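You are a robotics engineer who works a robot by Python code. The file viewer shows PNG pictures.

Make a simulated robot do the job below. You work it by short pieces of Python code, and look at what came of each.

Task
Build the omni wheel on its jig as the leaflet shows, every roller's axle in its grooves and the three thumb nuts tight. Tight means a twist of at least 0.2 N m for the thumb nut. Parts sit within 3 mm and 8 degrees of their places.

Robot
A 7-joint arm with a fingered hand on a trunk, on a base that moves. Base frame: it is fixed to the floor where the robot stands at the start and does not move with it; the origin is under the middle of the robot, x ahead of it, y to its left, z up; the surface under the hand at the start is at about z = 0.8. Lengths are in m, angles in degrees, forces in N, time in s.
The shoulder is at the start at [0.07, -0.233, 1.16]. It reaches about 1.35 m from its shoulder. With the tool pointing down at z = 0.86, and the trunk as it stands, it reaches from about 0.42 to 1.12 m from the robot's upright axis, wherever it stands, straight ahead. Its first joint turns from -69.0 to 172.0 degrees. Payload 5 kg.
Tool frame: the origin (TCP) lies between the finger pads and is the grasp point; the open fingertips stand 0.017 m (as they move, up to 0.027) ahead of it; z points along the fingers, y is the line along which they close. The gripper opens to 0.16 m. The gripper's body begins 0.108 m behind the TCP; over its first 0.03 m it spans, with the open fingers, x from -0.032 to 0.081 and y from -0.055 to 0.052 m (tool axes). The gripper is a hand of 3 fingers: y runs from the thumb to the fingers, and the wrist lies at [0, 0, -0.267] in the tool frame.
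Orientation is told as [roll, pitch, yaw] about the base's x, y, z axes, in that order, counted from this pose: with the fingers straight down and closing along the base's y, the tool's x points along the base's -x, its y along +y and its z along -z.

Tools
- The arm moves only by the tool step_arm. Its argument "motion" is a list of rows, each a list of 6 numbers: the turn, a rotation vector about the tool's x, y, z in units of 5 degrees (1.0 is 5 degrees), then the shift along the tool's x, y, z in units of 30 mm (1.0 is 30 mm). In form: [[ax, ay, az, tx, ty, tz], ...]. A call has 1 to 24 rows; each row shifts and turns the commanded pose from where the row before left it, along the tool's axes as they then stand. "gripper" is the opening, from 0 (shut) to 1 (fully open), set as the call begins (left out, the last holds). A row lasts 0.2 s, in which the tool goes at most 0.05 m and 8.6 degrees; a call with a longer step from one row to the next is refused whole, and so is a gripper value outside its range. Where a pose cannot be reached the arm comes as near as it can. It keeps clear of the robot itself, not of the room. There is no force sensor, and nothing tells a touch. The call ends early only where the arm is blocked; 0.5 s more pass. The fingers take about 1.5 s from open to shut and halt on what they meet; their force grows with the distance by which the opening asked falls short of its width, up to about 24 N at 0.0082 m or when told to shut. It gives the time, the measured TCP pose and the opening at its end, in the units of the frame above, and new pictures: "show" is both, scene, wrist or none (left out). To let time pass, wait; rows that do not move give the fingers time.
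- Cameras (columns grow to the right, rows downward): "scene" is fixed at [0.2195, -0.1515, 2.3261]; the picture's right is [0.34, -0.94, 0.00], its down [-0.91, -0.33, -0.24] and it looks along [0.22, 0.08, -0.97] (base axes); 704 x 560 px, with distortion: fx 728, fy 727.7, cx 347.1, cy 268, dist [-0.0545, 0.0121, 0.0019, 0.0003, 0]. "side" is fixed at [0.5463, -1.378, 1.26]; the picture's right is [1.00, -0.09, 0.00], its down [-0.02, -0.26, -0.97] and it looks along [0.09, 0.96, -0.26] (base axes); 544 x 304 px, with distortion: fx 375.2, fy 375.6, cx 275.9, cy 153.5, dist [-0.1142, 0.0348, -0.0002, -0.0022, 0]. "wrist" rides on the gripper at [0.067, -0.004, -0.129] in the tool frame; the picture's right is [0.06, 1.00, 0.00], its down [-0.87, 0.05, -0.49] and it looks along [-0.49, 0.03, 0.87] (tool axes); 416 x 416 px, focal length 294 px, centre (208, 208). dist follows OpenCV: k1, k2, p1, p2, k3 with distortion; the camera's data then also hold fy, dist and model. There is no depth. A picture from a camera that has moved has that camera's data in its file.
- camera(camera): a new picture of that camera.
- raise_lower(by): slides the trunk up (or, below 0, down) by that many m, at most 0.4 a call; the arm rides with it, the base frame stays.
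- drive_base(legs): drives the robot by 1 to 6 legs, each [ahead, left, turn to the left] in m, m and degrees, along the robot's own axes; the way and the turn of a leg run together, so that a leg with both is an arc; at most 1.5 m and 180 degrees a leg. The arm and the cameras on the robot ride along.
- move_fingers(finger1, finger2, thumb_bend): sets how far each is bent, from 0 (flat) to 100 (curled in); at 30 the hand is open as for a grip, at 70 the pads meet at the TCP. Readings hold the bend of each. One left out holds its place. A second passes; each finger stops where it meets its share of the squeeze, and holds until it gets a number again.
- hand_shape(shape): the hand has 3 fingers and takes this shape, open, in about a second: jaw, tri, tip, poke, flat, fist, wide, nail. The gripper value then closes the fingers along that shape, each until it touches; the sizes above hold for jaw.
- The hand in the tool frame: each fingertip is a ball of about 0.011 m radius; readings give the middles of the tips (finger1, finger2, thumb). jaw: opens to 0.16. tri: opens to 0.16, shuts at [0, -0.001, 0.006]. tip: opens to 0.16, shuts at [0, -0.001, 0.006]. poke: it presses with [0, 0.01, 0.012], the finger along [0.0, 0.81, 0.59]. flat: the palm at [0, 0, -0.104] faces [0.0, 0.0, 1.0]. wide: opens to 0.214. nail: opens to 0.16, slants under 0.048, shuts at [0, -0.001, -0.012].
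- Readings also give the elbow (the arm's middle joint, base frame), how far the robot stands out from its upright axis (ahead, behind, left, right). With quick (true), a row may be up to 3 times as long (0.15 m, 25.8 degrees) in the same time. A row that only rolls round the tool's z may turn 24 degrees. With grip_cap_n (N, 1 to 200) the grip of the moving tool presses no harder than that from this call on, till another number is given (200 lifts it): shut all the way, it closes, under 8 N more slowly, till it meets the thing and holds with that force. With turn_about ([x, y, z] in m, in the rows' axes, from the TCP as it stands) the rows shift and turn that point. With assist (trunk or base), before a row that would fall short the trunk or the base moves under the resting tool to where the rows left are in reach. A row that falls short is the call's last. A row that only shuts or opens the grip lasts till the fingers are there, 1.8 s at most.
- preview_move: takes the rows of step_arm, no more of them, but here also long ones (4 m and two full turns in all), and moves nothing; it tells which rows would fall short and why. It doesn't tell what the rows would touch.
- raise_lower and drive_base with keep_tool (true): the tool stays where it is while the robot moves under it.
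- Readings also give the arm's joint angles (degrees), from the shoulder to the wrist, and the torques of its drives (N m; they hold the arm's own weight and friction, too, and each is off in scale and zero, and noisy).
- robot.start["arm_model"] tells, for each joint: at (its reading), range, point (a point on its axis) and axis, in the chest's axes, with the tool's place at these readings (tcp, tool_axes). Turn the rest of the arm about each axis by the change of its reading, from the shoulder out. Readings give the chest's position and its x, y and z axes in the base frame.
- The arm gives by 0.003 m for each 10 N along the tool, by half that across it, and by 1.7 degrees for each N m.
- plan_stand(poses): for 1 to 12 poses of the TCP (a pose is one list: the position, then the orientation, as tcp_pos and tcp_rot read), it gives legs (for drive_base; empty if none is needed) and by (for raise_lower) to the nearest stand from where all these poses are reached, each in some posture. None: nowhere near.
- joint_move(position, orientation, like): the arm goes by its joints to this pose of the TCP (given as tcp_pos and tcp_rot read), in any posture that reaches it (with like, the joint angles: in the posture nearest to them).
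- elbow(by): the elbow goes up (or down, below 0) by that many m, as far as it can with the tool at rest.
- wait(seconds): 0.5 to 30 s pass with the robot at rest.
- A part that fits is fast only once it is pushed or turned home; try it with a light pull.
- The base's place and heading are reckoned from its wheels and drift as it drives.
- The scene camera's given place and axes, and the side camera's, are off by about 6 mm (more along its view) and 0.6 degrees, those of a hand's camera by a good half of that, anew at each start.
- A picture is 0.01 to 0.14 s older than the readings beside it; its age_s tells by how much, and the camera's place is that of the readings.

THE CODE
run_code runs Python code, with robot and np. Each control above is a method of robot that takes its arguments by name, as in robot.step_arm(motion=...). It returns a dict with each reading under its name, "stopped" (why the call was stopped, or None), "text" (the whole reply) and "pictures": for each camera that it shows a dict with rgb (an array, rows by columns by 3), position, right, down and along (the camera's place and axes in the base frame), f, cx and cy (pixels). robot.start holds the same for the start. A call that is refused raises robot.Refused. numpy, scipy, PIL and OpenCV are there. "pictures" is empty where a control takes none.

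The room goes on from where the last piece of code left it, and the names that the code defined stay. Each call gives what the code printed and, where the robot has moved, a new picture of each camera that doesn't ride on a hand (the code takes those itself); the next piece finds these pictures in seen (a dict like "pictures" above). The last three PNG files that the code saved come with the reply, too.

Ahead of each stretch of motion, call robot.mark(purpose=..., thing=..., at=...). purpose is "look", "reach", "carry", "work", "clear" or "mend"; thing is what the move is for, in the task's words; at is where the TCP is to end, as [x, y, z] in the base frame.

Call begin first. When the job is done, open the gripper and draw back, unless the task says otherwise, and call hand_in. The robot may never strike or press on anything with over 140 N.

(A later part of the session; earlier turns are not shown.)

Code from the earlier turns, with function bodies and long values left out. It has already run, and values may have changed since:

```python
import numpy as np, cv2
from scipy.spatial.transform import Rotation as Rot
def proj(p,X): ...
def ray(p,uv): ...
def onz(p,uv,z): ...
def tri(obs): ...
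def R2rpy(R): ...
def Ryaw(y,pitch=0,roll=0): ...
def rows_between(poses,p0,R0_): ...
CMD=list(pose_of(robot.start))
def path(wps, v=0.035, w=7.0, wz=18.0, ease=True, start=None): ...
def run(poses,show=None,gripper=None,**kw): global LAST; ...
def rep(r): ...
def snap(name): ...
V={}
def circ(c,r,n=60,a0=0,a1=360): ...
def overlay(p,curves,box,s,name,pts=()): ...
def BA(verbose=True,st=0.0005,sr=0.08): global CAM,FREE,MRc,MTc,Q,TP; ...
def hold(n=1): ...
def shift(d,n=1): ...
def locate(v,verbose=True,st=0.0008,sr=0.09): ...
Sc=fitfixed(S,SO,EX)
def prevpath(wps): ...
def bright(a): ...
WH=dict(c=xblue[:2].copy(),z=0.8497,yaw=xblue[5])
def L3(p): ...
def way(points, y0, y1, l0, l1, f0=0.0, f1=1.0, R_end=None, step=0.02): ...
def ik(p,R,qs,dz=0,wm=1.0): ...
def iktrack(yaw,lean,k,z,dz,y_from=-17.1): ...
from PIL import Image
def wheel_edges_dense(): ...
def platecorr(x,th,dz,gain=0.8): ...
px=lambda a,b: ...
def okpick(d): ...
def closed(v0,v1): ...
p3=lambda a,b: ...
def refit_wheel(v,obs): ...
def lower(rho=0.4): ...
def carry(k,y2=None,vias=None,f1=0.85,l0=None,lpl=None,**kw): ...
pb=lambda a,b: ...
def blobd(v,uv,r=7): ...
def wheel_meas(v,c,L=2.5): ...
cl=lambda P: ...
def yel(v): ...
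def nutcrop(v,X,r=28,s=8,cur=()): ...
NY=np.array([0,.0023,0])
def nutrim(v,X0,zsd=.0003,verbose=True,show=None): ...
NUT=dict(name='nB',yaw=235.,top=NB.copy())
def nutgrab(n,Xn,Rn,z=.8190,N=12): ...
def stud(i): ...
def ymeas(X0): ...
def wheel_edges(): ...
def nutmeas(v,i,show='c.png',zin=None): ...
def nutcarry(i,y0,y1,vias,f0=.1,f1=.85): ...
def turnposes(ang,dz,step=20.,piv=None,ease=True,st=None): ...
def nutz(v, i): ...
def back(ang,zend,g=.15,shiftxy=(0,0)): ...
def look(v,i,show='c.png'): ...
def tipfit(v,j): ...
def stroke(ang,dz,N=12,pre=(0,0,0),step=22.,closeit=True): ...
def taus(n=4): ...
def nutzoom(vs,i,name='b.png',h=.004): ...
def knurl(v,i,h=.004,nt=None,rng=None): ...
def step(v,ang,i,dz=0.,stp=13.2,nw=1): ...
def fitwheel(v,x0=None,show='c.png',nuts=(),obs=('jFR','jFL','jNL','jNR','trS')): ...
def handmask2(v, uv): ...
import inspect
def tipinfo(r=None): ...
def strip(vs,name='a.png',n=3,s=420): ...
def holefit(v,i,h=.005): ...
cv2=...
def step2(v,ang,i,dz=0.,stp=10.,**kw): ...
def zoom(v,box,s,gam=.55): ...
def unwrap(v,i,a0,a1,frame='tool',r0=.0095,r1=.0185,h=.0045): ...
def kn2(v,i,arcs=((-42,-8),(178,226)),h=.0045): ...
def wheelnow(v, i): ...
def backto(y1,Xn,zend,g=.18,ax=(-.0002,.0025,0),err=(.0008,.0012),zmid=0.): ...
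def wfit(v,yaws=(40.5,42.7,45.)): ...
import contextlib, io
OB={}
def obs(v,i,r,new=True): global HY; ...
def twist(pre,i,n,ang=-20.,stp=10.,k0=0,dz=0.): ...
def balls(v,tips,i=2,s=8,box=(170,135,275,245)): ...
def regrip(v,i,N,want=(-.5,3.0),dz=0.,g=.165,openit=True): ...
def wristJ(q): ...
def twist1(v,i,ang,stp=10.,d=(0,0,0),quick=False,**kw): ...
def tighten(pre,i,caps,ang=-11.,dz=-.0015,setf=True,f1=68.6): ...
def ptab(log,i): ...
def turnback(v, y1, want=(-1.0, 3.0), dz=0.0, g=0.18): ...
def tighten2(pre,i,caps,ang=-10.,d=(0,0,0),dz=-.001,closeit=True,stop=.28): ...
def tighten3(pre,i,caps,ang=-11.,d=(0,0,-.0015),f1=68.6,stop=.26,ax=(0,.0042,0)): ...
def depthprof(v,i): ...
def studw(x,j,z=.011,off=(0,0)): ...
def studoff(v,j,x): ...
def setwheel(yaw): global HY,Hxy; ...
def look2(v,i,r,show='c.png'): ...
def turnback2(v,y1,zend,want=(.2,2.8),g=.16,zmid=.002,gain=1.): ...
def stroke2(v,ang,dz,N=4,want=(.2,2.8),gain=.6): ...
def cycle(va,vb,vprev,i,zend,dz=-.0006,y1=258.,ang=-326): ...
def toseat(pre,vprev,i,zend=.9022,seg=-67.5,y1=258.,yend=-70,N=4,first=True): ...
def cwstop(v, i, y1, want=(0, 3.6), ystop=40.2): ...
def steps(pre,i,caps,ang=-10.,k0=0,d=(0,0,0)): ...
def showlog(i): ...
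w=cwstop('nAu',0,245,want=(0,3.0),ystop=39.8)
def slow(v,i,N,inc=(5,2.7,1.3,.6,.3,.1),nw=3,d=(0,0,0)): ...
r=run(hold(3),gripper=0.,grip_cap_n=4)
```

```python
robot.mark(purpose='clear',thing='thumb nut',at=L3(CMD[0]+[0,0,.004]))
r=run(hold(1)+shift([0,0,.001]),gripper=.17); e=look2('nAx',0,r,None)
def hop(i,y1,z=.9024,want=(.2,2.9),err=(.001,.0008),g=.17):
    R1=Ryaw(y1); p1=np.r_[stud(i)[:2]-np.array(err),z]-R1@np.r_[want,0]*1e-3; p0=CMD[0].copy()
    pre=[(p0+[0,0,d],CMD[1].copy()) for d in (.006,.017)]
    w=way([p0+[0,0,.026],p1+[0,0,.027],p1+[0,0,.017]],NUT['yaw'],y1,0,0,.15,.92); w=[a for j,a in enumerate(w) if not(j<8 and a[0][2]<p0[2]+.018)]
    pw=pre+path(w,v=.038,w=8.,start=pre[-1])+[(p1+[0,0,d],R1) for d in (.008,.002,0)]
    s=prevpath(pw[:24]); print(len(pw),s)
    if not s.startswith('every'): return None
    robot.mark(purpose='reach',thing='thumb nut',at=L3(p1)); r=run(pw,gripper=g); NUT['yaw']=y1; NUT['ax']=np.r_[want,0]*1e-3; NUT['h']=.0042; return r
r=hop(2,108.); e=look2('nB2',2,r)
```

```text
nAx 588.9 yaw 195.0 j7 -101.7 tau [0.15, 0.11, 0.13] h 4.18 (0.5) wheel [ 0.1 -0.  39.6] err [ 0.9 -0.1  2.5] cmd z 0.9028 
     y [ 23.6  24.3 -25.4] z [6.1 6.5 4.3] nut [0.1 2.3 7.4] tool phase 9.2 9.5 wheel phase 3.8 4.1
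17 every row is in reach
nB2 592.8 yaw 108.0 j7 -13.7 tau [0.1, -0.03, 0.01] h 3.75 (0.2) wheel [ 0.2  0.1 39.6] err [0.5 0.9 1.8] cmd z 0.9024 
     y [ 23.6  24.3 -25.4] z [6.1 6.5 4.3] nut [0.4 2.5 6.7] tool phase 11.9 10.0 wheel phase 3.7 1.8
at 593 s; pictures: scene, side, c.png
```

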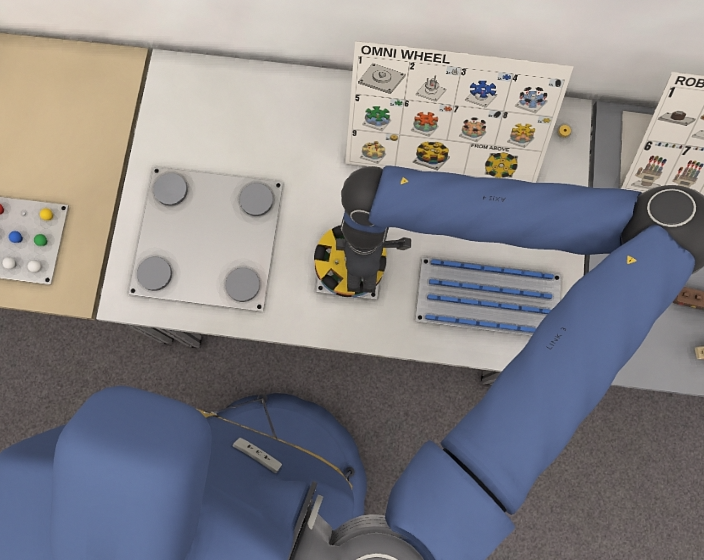

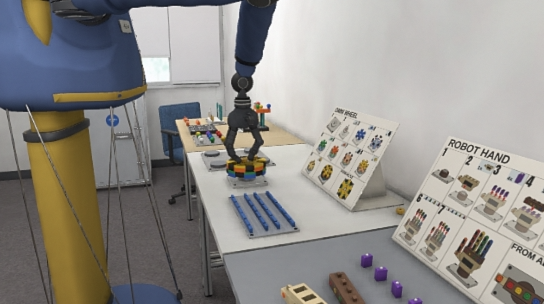

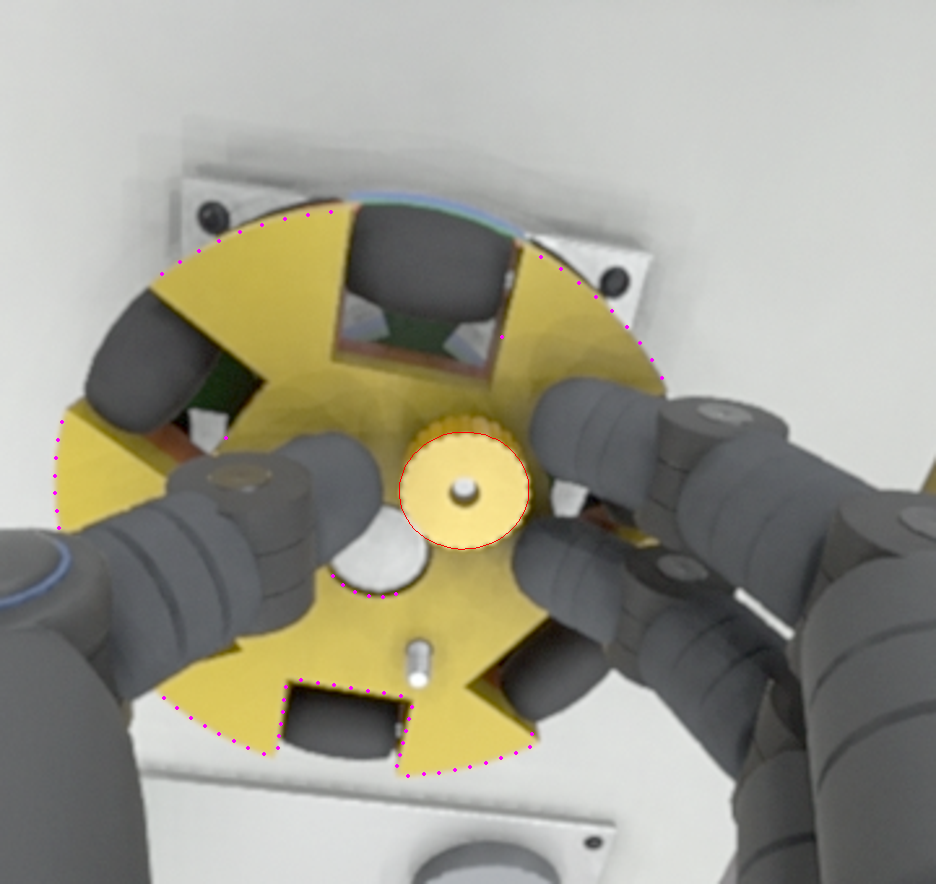

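```python
def firm(pre,i,caps=(7,11,14,14,14),k0=0,closeit=True,goal=.28):
    robot.mark(purpose='work',thing='thumb nut',at=L3(CMD[0])); vs=[]; hi=0
    if closeit: r=run(hold(3),gripper=0.,grip_cap_n=4); print(r['joint torques'][6],r['tcp_rot'],tipinfo(r))
    for k,N in enumerate(caps):
        v=pre+str(k0+k); m=slow(v,i,N,nw=2 if N>8 else 1); vs.append(v); o=OB[v]; hi+=m>=goal
        if hi>=2 or m>.45: break
        if o['tips'][:2,1].min()<9 or np.hypot(*o['x'][3:5])>1.3: print('check'); break
    strip(vs); return hi
firm('nB3',2)
```

```text
-0.07 [-0.1, 0.1, 107.8] [[14.5, 18.6, 6.1], [-14.9, 16.3, 7.0], [0.2, -19.6, 4.9]]
nB30 595.9 N 7 yaw 98.0 tau7 [-0.16, 0.08] mean -0.04 lag [0.0, 0.0] t56 [-0.14, 0.55] 
    phase 4.0 3.8 wheel [ 0.3  0.1 39.6] dz 1.0 y [ 17.4  16.6 -19.6] z [5.9 6.1 4.9] nut [0.4 2.4 6.6] w 0.0146
nB31 598.4 N 11 yaw 88.0 tau7 [-0.02, 0.03, 0.07] mean 0.03 lag [0.2, 0.2, 0.2] t56 [-0.14, 1.21] 
    phase 2.0 4.1 wheel [ 0.1 -0.1 39.7] dz 1.2 y [ 15.6  15.6 -19.2] z [6.4 7.3 5.4] nut [-0.1  2.4  6.3] w 0.0133
nB32 600.7 N 14 yaw 78.0 tau7 [0.25, 0.17, 0.15] mean 0.19 lag [0.1, 0.1, 0.1] t56 [0.7, 0.93] 
    phase 3.7 3.1 wheel [ 0.1  0.1 39.5] dz 1.1 y [ 14.8  15.6 -17.5] z [4.3 7.3 4.6] nut [-0.5  2.7  6.7] w 0.0133
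nB33 602.9 N 14 yaw 68.0 tau7 [0.47, 0.45, 0.41] mean 0.44 lag [0.5, 0.5, 0.5] t56 [1.02, 0.18] 
    phase 3.5 4.4 wheel [ 0.1  0.2 39.3] dz 0.9 y [ 14.5  16.9 -18. ] z [5.  7.5 4.7] nut [-0.9  3.1  6.8] w 0.0133
nB34 605.2 N 14 yaw 58.0 tau7 [0.48, 0.32, 0.36] mean 0.39 lag [0.4, 0.4, 0.3] t56 [1.8, 0.09] 
    phase 3.4 3.2 wheel [-0.1  0.1 39.4] dz 1.1 y [ 13.   18.  -18.7] z [4.9 6.9 4.8] nut [-2.1  2.8  6.9] w 0.0132
at 605 s; pictures: scene, side, a.png
```

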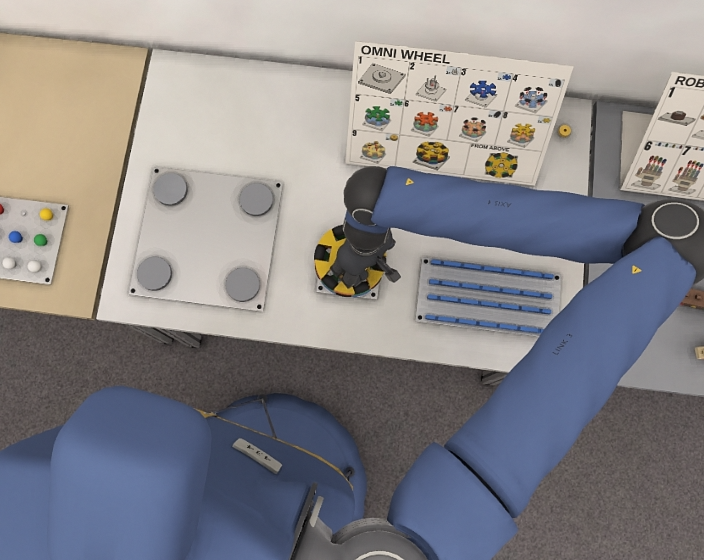

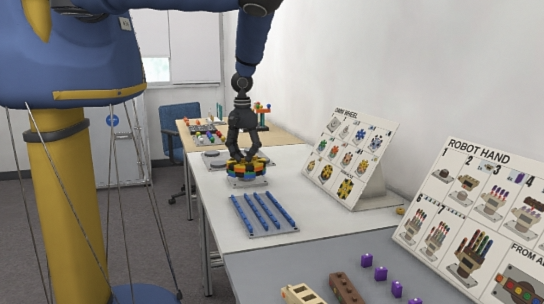

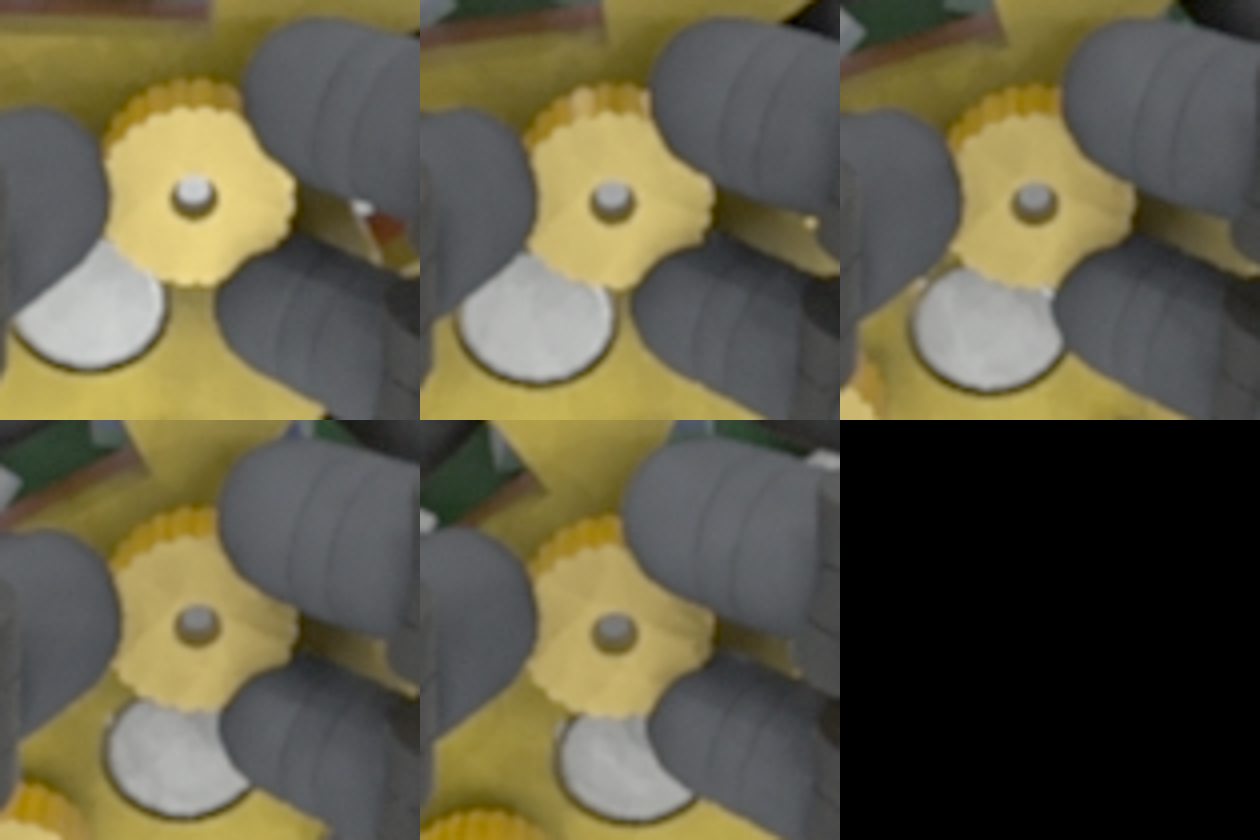

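```python
robot.mark(purpose='clear',thing='thumb nut',at=L3(CMD[0]+[0,0,.001]))
r=run(hold(1)+shift([0,0,.001]),gripper=.17); e=look2('nB4',2,r,None)
def nphase(v,i,x=None,arcs=((-50,-10),(-5,35),(140,180),(185,225))):
    x=OB[v]['x'] if x is None else x; setwheel(x[5]); locate(v,False); y=R2rpy(TP[v][1])[2]; k=kn2(v,i,arcs=arcs)
    return [(round((k[2*j]-y+x[5])%15,1),k[2*j+1]) for j in range(len(arcs))]
keep=WH['yaw']
for v in ['i0','he','ge','nAh','nAj','nAl','nAn','nAp0','nAq','nAv','nB2','nB4']:
    print(v,nphase(v,2))
setwheel(keep)
ims=[]
for v in ['nAj','nAq','nAv']:
    setwheel(OB[v]['x'][5]); u=proj(CAM[v],stud(2)+[0,0,.004])[0]; M=np.array([[8,0,260-8*u[0]],[0,8,260-8*u[1]]]); ims.append(cv2.warpAffine(bright(V[v]['rgb']),M,(520,520),flags=cv2.INTER_CUBIC))
setwheel(keep); Image.fromarray(np.hstack(ims)).save('a.png')
```

```text
nB4 606.6 yaw 58.0 j7 34.9 tau [0.15, 0.06, 0.05] h 3.98 (0.2) wheel [ 0.2  0.  39.7] err [0.1 0.5 1.2] cmd z 0.9034 
     y [ 25.2  24.4 -26.8] z [5.9 6.  3.8] nut [-0.6  2.3  6.9] tool phase 7.1 6.6 wheel phase 3.8 3.3
i0 [(np.float64(1.4), 0.27), (np.float64(1.0), 0.25), (np.float64(2.0), 0.3), (np.float64(2.1), 0.26)]
he [(np.float64(4.0), 0.25), (np.float64(4.0), 0.23), (np.float64(5.5), 0.18), (np.float64(4.7), 0.2)]
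ge [(np.float64(14.0), 0.28), (np.float64(13.4), 0.24), (np.float64(12.9), 0.15), (np.float64(13.8), 0.15)]
nAh [(np.float64(8.5), 0.75), (np.float64(9.1), 0.53), (np.float64(14.2), 0.19), (np.float64(14.0), 0.22)]
nAj [(np.float64(2.0), 0.57), (np.float64(13.3), 0.12), (np.float64(14.4), 0.28), (np.float64(14.3), 0.24)]
nAl [(np.float64(10.3), 0.34), (np.float64(12.8), 0.3), (np.float64(13.6), 0.32), (np.float64(13.5), 0.23)]
nAn [(np.float64(4.6), 1.1), (np.float64(14.6), 0.2), (np.float64(13.4), 0.26), (np.float64(13.4), 0.23)]
nAp0 [(np.float64(1.4), 0.71), (np.float64(12.6), 0.31), (np.float64(13.9), 0.27), (np.float64(14.0), 0.18)]
nAq [(np.float64(8.7), 0.22), (np.float64(9.0), 0.25), (np.float64(9.3), 0.25), (np.float64(8.5), 0.24)]
nAv [(np.float64(3.5), 0.24), (np.float64(3.3), 0.25), (np.float64(3.8), 0.16), (np.float64(4.4), 0.19)]
nB2 [(np.float64(4.3), 0.26), (np.float64(4.9), 0.27), (np.float64(3.7), 0.27), (np.float64(1.3), 0.22)]
nB4 [(np.float64(3.9), 0.26), (np.float64(3.6), 0.25), (np.float64(3.2), 0.17), (np.float64(3.6), 0.27)]
at 607 s; pictures: scene, side, a.png
```

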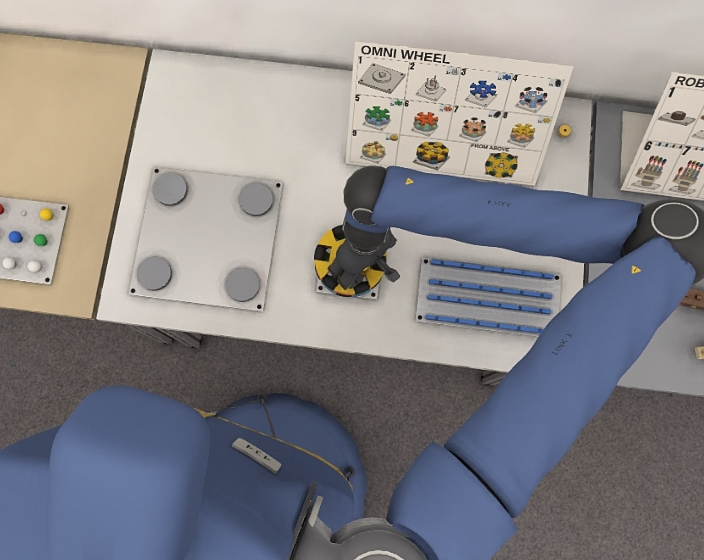

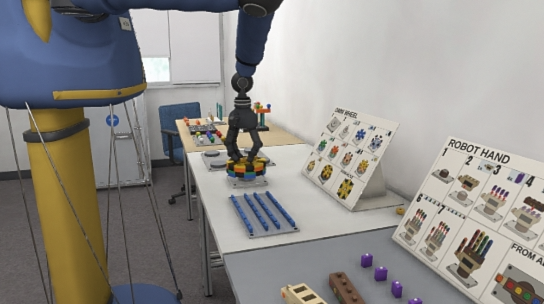

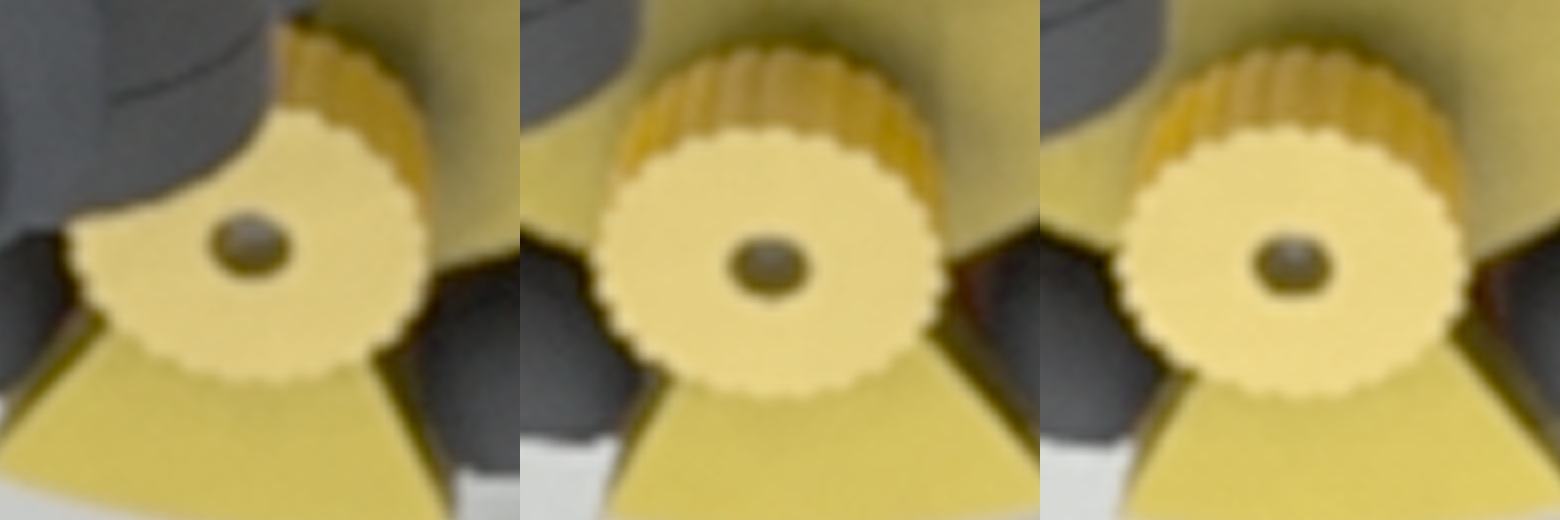

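```python
keep=WH['yaw']; ims=[]
for v in ['nAi','nAk','nAm','nAo','nAp0','nAp1','nAp2','nAp3','nAp4','nAp5','nAq','nAr','nAs0','nAs1','nAs2','nAs3','nAs4','nAs5','nAs6','nAs7','nAt','nAt0','nAt1','nAt2','nAt3','nAu','nAv','nAw0','nAw1','nAw2','nAw3','nAw4','nAx']:
    setwheel(OB[v]['x'][5]); locate(v,False); u=proj(CAM[v],stud(2)+[0,0,.004])[0]; M=np.array([[3,0,90-3*u[0]],[0,3,90-3*u[1]]]); im=cv2.warpAffine(bright(V[v]['rgb']),M,(180,180),flags=cv2.INTER_CUBIC); cv2.putText(im,v,(2,14),0,.5,(255,0,0),1); ims.append(im)
    a=V[v]['rgb'][int(u[1])-9:int(u[1])+10,int(u[0])-9:int(u[0])+10].astype(float)
    if ((a[...,0]-a[...,2])>40).mean()>.6: print(v,round(R2rpy(TP[v][1])[2]),[(float(p),q) for p,q in nphase(v,2,arcs=((-50,-10),(-5,35),(50,90),(95,135),(140,180),(185,225),(230,270)))])
setwheel(keep)
while len(ims)%9: ims.append(ims[0]*0)
Image.fromarray(np.vstack([np.hstack(ims[j:j+9]) for j in range(0,len(ims),9)])).save('a.png')
```

```text
nAp0 -102 [(1.4, 0.71), (12.6, 0.31), (12.0, 0.21), (13.3, 0.18), (13.9, 0.27), (14.0, 0.18), (13.3, 0.16)]
nAp1 -140 [(13.2, 0.2), (12.5, 0.22), (11.0, 0.15), (12.8, 0.17), (14.1, 0.24), (13.5, 0.15), (13.6, 0.23)]
nAp3 85 [(13.4, 0.3), (13.7, 0.27), (13.3, 0.27), (12.8, 0.31), (12.2, 0.2), (12.9, 0.36), (13.2, 0.18)]
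nAp4 18 [(13.8, 0.34), (13.4, 0.35), (11.8, 0.3), (11.8, 0.29), (11.9, 0.37), (12.8, 0.47), (13.4, 0.45)]
nAq -114 [(8.7, 0.22), (9.0, 0.25), (8.1, 0.17), (7.9, 0.15), (9.3, 0.25), (8.5, 0.24), (7.8, 0.2)]
nAr -114 [(7.9, 0.25), (8.4, 0.16), (8.7, 0.19), (8.6, 0.15), (9.9, 0.21), (9.2, 0.31), (7.9, 0.18)]
nAs0 -124 [(9.2, 0.25), (8.6, 0.21), (7.3, 0.15), (10.3, 0.08), (9.5, 0.21), (7.9, 0.18), (8.6, 0.17)]
nAs1 -134 [(8.0, 0.22), (7.9, 0.23), (6.4, 0.17), (10.0, 0.17), (9.7, 0.2), (8.9, 0.21), (8.8, 0.19)]
nAs2 -144 [(9.2, 0.2), (8.8, 0.25), (9.2, 0.3), (9.2, 0.16), (8.5, 0.14), (8.9, 0.16), (10.4, 0.07)]
nAs3 -154 [(8.2, 0.2), (8.9, 0.29), (8.7, 0.21), (9.7, 0.22), (10.3, 0.09), (8.3, 0.17), (8.2, 0.2)]
nAs4 -164 [(8.5, 0.22), (10.8, 0.1), (11.8, 0.1), (10.2, 0.18), (7.8, 0.29), (8.4, 0.18), (8.7, 0.24)]
nAs5 -174 [(4.8, 0.19), (9.2, 0.3), (12.9, 0.19), (13.8, 0.27), (12.0, 0.16), (10.3, 0.16), (6.3, 0.27)]
nAv -115 [(3.5, 0.24), (3.3, 0.25), (2.4, 0.19), (4.1, 0.23), (3.8, 0.16), (4.4, 0.19), (2.9, 0.17)]
nAw0 -125 [(3.1, 0.26), (3.9, 0.25), (3.2, 0.22), (3.4, 0.26), (5.1, 0.24), (4.0, 0.19), (3.6, 0.15)]
nAw1 -135 [(3.9, 0.21), (4.1, 0.24), (4.0, 0.19), (4.1, 0.18), (3.9, 0.22), (3.0, 0.11), (2.2, 0.12)]
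nAw2 -145 [(3.9, 0.25), (4.1, 0.22), (5.8, 0.06), (4.6, 0.2), (3.4, 0.24), (3.5, 0.16), (3.2, 0.12)]
nAw3 -155 [(3.6, 0.23), (3.8, 0.22), (3.7, 0.21), (4.7, 0.2), (3.1, 0.19), (3.2, 0.19), (3.4, 0.23)]
nAw4 -165 [(4.0, 0.23), (4.8, 0.17), (2.5, 0.03), (4.4, 0.2), (4.6, 0.24), (3.4, 0.17), (2.3, 0.26)]
nAx -165 [(3.7, 0.21), (3.8, 0.26), (4.0, 0.39), (4.2, 0.2), (4.4, 0.18), (3.4, 0.16), (2.3, 0.31)]
at 607 s; pictures: a.png
```

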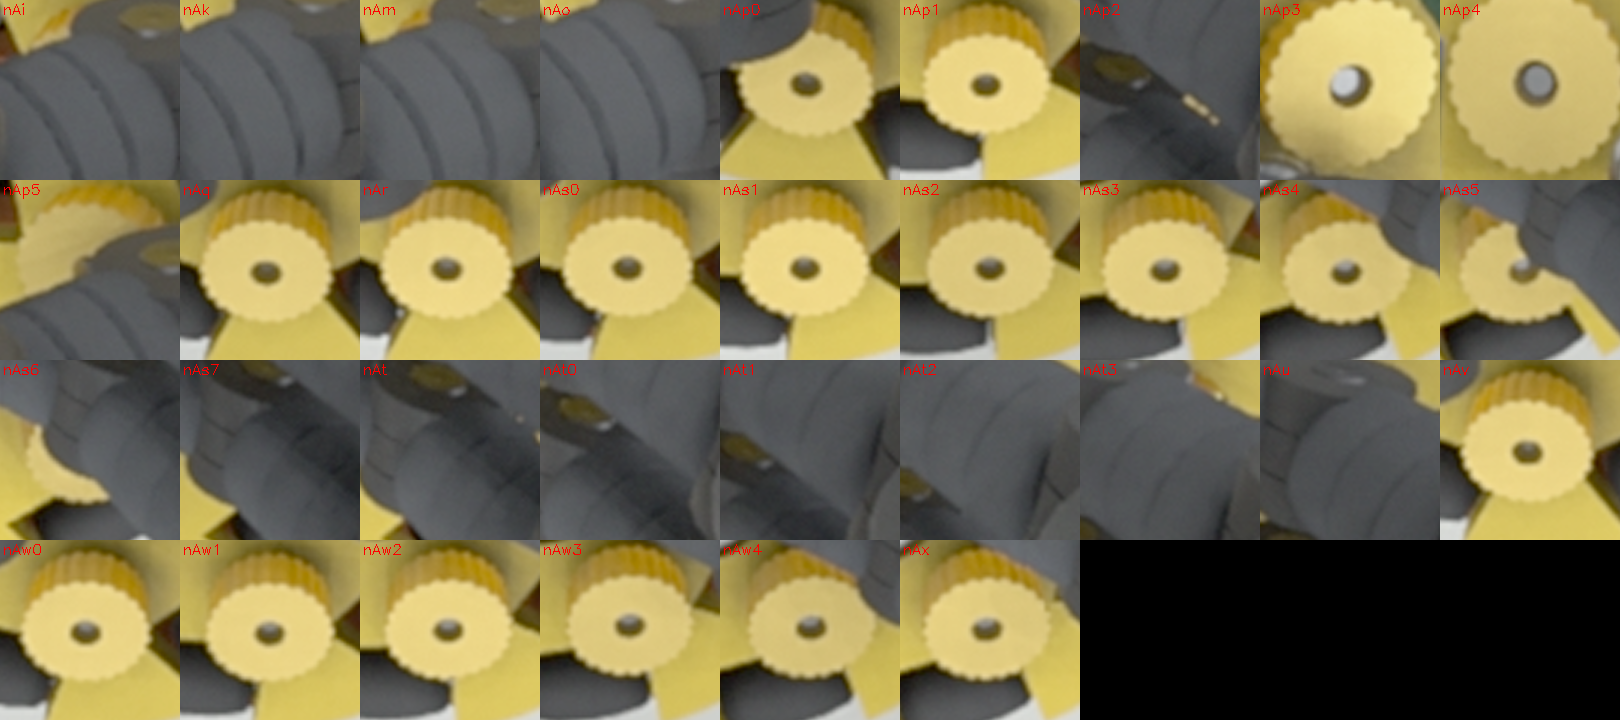

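```python
sc=robot.camera(camera='scene')['pictures']['scene']; sd=robot.camera(camera='side')['pictures']['side']
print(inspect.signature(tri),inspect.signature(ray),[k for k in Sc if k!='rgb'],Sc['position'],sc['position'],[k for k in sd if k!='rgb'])
def gridz(im,box,s,name,st=10):
    a=cv2.resize(im[box[1]:box[3],box[0]:box[2]],None,fx=s,fy=s,interpolation=cv2.INTER_CUBIC).copy()
    for x in range(box[0],box[2],st): cv2.line(a,(int((x-box[0]+.5)*s),0),(int((x-box[0]+.5)*s),8),(255,0,0),1); cv2.putText(a,str(x),(int((x-box[0]+.5)*s)-12,20),0,.38,(255,0,0),1)
    for y in range(box[1],box[3],st): cv2.line(a,(0,int((y-box[1]+.5)*s)),(8,int((y-box[1]+.5)*s)),(255,0,0),1); cv2.putText(a,str(y),(10,int((y-box[1]+.5)*s)+4),0,.38,(255,0,0),1)
    Image.fromarray(a).save(name)
gridz(sc['rgb'],(500,30,704,210),7,'a.png'); gridz(sd['rgb'],(290,90,490,260),7,'b.png')
```

```text
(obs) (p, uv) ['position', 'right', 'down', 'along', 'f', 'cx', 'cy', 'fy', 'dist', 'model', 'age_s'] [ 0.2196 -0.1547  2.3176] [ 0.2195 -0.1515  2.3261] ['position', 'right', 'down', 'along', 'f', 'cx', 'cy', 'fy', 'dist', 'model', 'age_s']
at 607 s; pictures: a.png, b.png
```

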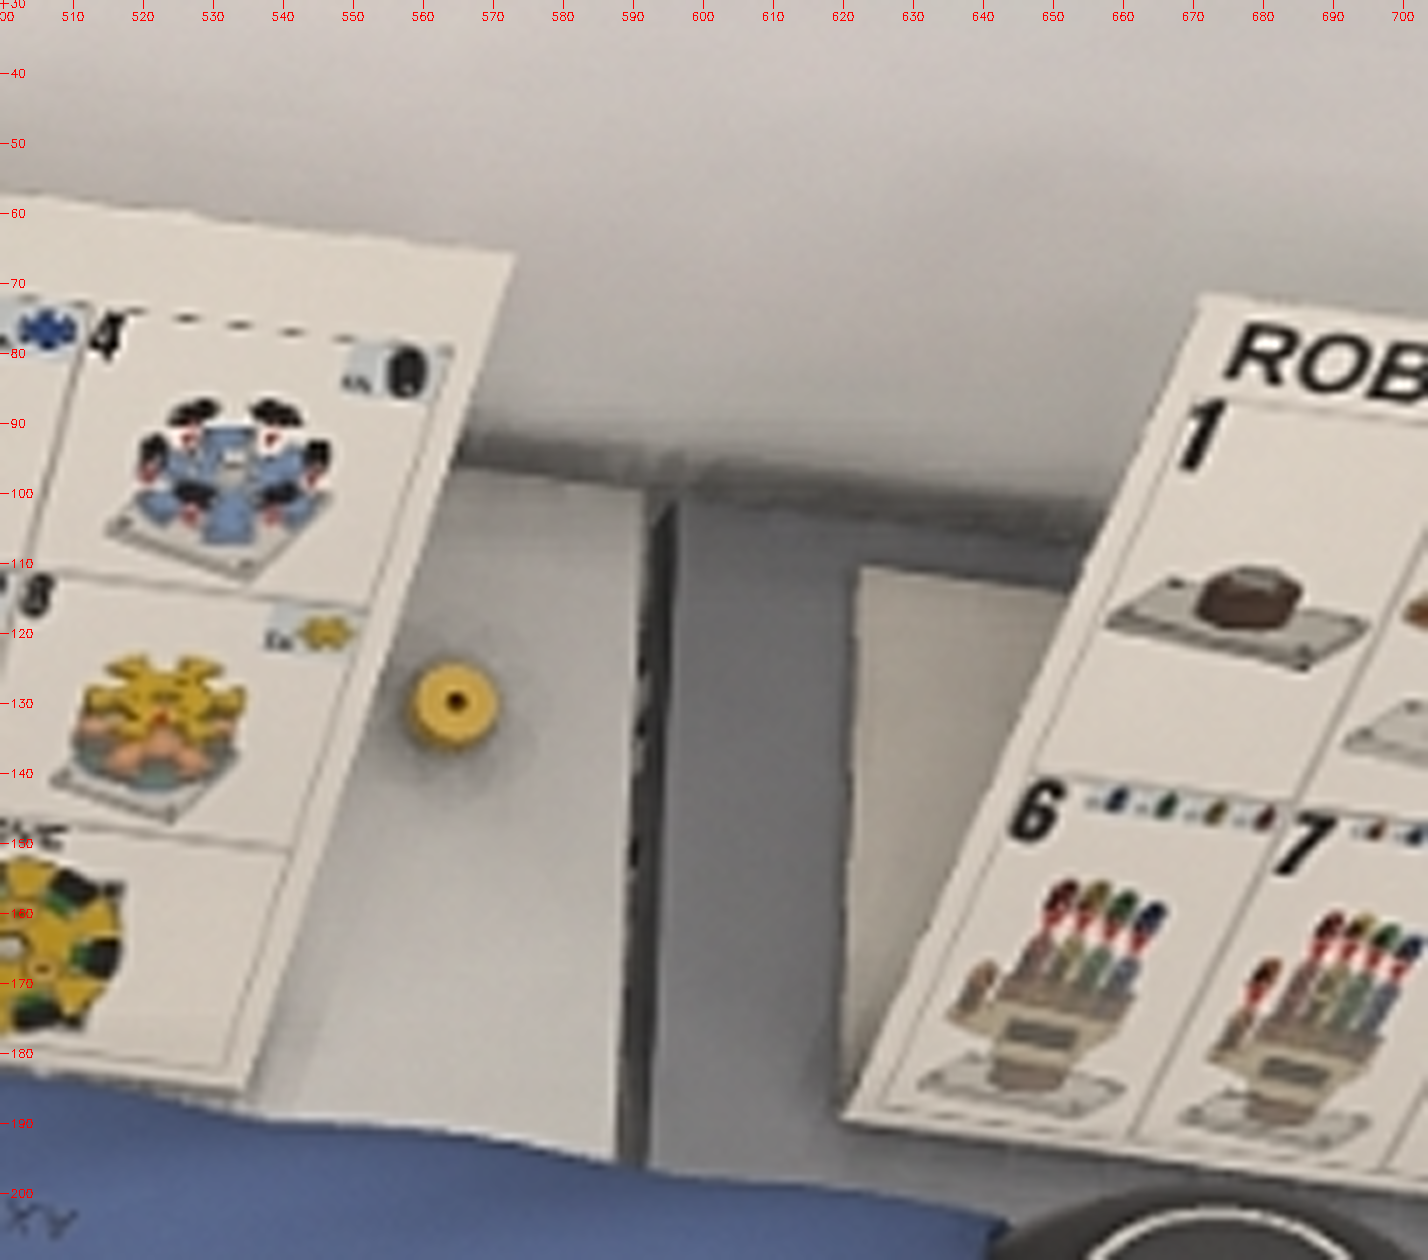

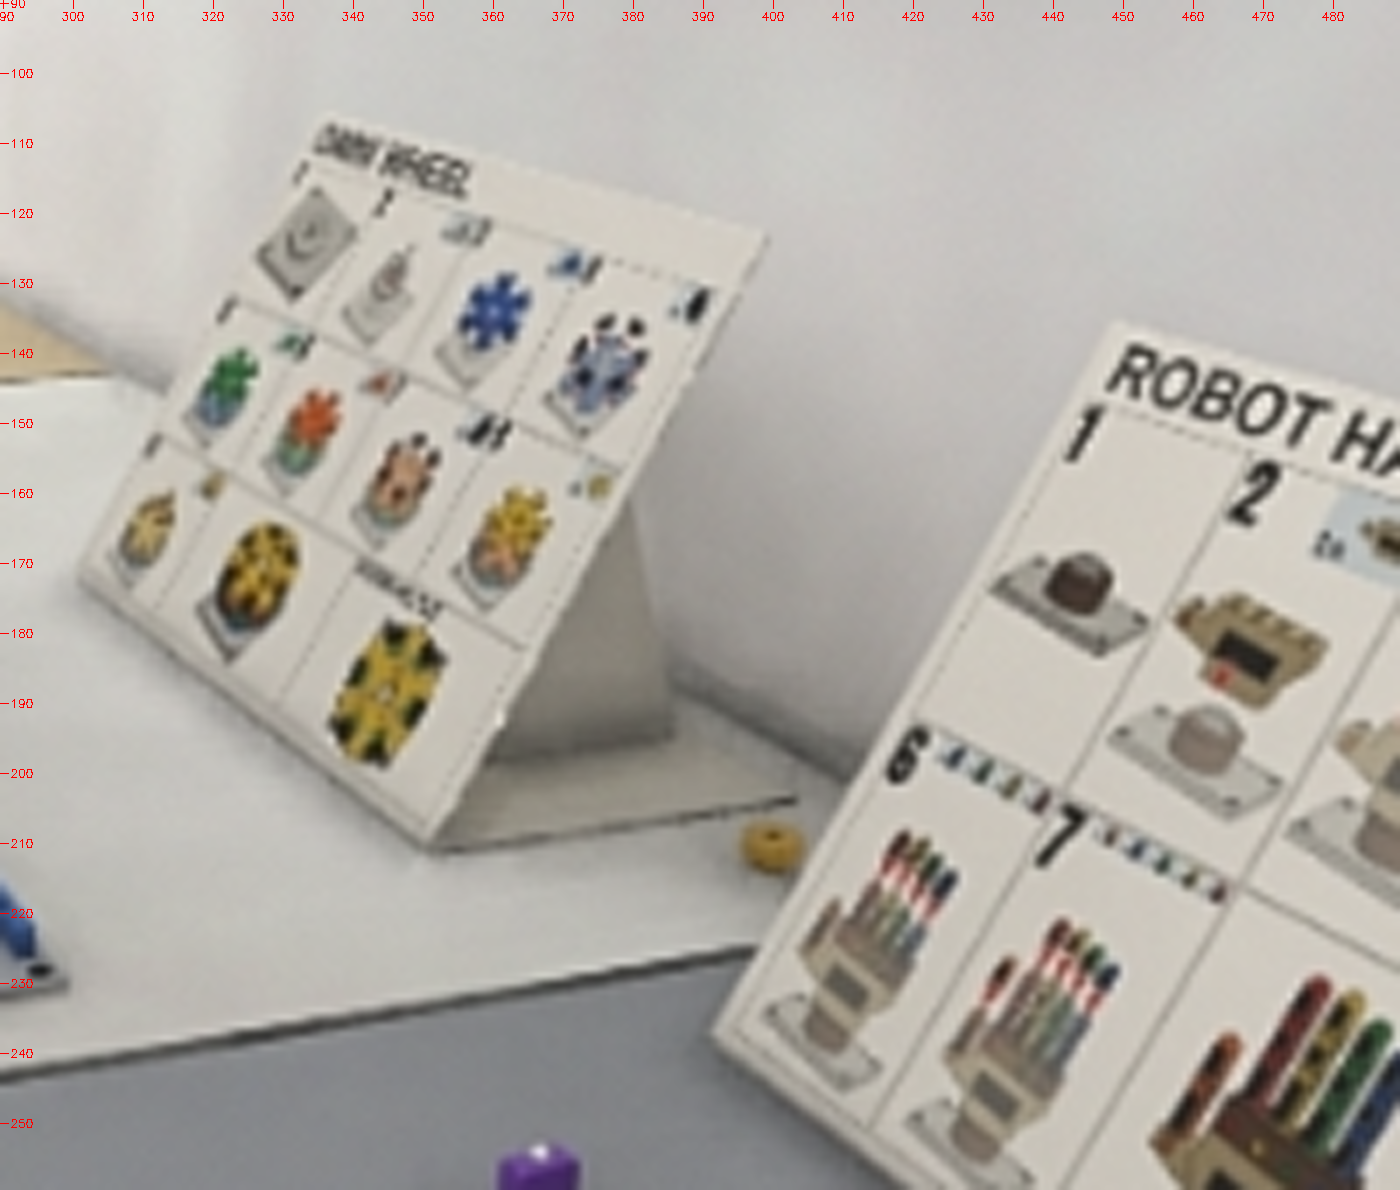

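```python
g=lambda c,u,z: np.ravel(onz(c,np.array([u],float),z))
BL=g(Sc,(346,163.5),.803); BR=g(Sc,(534.5,185.3),.803); NB=g(Sc,(619.8,189),.803); TC=g(Sc,(591.5,99.8),.80); TC2=g(Sc,(151,49),.80); Xc=g(Sc,(564.8,129.8),.8145); NB2=g(Sc,(622.5,110.5),.803)
ew=(BL-BR)/np.linalg.norm(BL-BR); ed=np.array([ew[1],-ew[0],0]); print('BR',BR,'BL',BL,'depth dir',ed,np.degrees(np.arctan2(ed[1],ed[0])))
def onplane(c,u,P0,n): a=g(c,u,.8); o=c['position']; d=a-o; return o+d*((P0-o)@n)/(d@n)
TR=onplane(Sc,(573.2,65.9),BR,ew); e2=(NB2-NB)/np.linalg.norm(NB2-NB); NT=onplane(Sc,(671,71.5),NB,np.array([-e2[1],e2[0],0]))
loc_=lambda P:np.array([(P-Xc)@ed,(P-Xc)@ew,P[2]]).round(3)
for n,P in dict(BR=BR,TR=TR,NB=NB,NB2=NB2,NT=NT,TC=TC,TC2=TC2,Xc=Xc).items(): print(n,P.round(3),'rel nut (depth,left,z)',loc_(P))
for n,u,P in (('TR',(399.6,122.8),TR),('BR',(350.5,210.5),BR),('NT',(448.5,135),NT),('NB',(391,237.5),NB),('nut',(400,208.5),Xc)): print(n,u,proj(sd,P)[0].round(1))
print('foot end',loc_(g(sd,(403.5,204),.803)-(g(sd,(350.5,211),.803)-BR)))
print(g(Sc,(446,237),.8145),NUT['top'])
Image.fromarray(np.hstack([bright(V[v]['rgb']) for v in ('nAp3','nAp4','nAm','nAu')])).save('a.png')
```

```text
BR [ 0.8635 -0.3629  0.803 ] BL [0.77   0.0447 0.803 ] depth dir [0.9747 0.2235 0.    ] 12.912441583585556
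BR [ 0.864 -0.363  0.803] rel nut (depth,left,z) [-0.135  0.058  0.803]
TR [ 1.009 -0.33   1.066] rel nut (depth,left,z) [0.014 0.058 1.066]
NB [ 0.92  -0.544  0.803] rel nut (depth,left,z) [-0.12  -0.132  0.803]
NB2 [ 1.106 -0.502  0.803] rel nut (depth,left,z) [ 0.07  -0.132  0.803]
NT [ 1.066 -0.511  1.062] rel nut (depth,left,z) [ 0.029 -0.132  1.062]
TC [ 1.108 -0.429  0.8  ] rel nut (depth,left,z) [ 0.089 -0.062  0.8  ]
TC2 [0.886 0.568 0.8  ] rel nut (depth,left,z) [0.095 0.96  0.8  ]
Xc [ 1.008 -0.389  0.814] rel nut (depth,left,z) [0.    0.    0.814]
TR (399.6, 122.8) [398.3 122.7]
BR (350.5, 210.5) [349.7 211.5]
NT (448.5, 135) [447.7 136.6]
NB (391, 237.5) [390.2 238.5]
nut (400, 208.5) [398.8 209.1]
foot end [0.053 0.049 0.803]
[ 0.681  -0.215   0.8145] [ 0.6825 -0.2133  0.8145]
at 607 s; pictures: a.png
```

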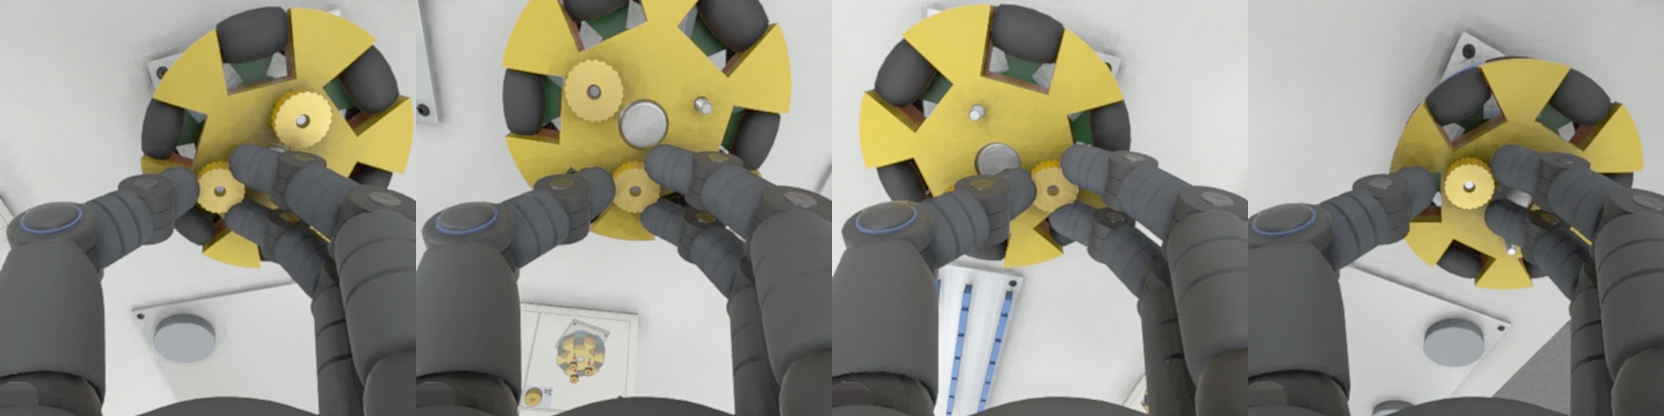

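```python
Xc=Xc+[.0015,.0017,0]; LC=lambda d,l,z:np.r_[(Xc+d*ed+l*ew)[:2],z]
Rn=Ryaw(103); hov=np.r_[Xc[:2],.8425]-Rn@NY
p0=CMD[0].copy(); pre=[(p0+[0,0,d],CMD[1].copy()) for d in (.005,.016)]
w=way([p0+[0,0,.036],LC(-.30,.13,.94),LC(-.215,-.012,.905),LC(-.06,-.012,.872)],NUT['yaw'],103,0,0,.1,.6); w=[a for j,a in enumerate(w) if not(j<10 and a[0][2]<p0[2]+.018)]
pw=pre+path(w,v=0.042,w=8.,start=pre[-1])
pw2=[(LC(-.035,-.009,.864),Rn),(LC(-.014,-.004,.853),Rn),(hov+[0,0,.003],Rn),(hov,Rn)]
print(len(pw),prevpath((pw+pw2)[:24])); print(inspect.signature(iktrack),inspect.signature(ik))
pr=robot.preview_move(motion=rows_between(*CMD,hov-[0,0,.024],Rn) if False else [[*(Rot.from_matrix(CMD[1].T@Rn).as_rotvec(degrees=True)/5),*(CMD[1].T@(hov-[0,0,.024]-CMD[0])/.03)]]); print(pr['text'])
for p,R in pw+pw2: print(loc_(p),round(R2rpy(R)[2]),end='; ')
```

```text
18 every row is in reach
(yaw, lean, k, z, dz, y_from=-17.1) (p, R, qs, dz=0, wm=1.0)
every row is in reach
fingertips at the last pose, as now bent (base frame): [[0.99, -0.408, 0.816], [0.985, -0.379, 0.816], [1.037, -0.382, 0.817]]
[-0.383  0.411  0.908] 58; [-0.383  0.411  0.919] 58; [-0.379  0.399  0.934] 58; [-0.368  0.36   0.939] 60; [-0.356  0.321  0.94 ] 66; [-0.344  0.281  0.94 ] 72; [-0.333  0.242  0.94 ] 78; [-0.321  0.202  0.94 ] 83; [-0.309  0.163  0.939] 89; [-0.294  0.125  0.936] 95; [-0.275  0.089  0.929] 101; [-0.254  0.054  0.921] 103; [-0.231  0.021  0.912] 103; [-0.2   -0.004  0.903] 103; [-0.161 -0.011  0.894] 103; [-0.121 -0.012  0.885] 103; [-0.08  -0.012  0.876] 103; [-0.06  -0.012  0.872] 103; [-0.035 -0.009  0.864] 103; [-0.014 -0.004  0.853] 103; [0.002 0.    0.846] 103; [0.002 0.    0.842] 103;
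at 607 s; pictures: scene, side
```

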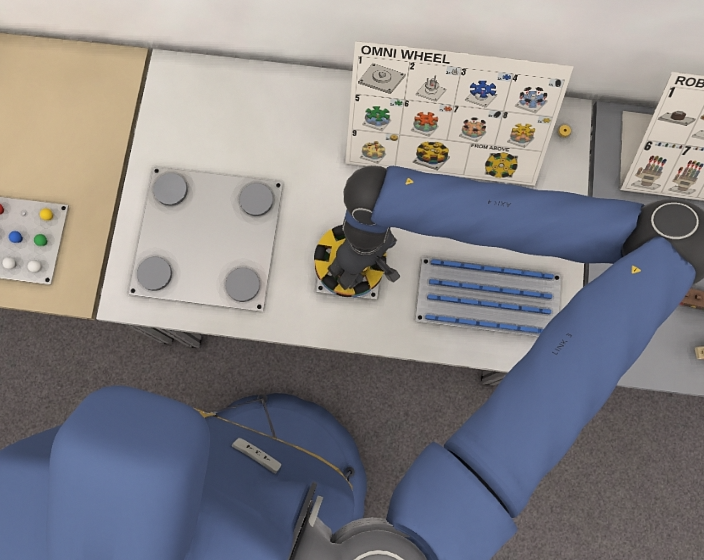

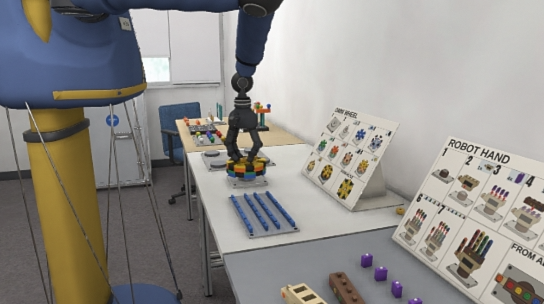

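```python
robot.mark(purpose='reach',thing='thumb nut',at=L3([hov[0],hov[1],.819]))
r=run(pw,gripper=.21); rep(r); print(r['elbow'],r['stopped']); NUT.update(name='nC',yaw=103.)
snap('nC0'); locate('nC0',True); c=CAM['nC0']
im=bright(V['nC0']['rgb']); overlay(dict(c,rgb=im),[circ(Xc,.013),np.array([BR,TR]),np.array([BR,BR+ed*.19]),np.array([TC,TC+ew*.2]),np.array([NB,NB2])],(0,0,416,416),2.5,'a.png')
sc=robot.camera(camera='scene')['pictures']['scene']; sd=robot.camera(camera='side')['pictures']['side']; gridz(sc['rgb'],(480,20,704,260),5,'b.png',20); gridz(sd['rgb'],(270,20,490,260),5,'c.png',20)
```

```text
t 610.7 tcp [0.9521, -0.4138, 0.875] [0.0, 0.1, 102.9] err mm [-1.7 -1.6  3. ] w 0.0325 bend [62.0, 62.0, 62.0]
  tips [[0.0151, 0.0272, 0.0063], [-0.0145, 0.0268, 0.0057], [0.0002, -0.0293, 0.0054]]
  q [89.0, 31.5, -121.3, 58.0, -61.6, 14.9, -72.2] tau [40.38, 1.01, 10.16, -2.03, 0.07, 0.1, 0.01]
[0.5608, -0.5012, 1.4282] None
nC0 n 0 maxres 0.0 tcp [ 0.952  -0.4134  0.8763] [ -0.01   0.06 102.87] vs cmd [-1.8  -1.16  4.34]
at 611 s; pictures: scene, side, a.png, b.png, c.png
```

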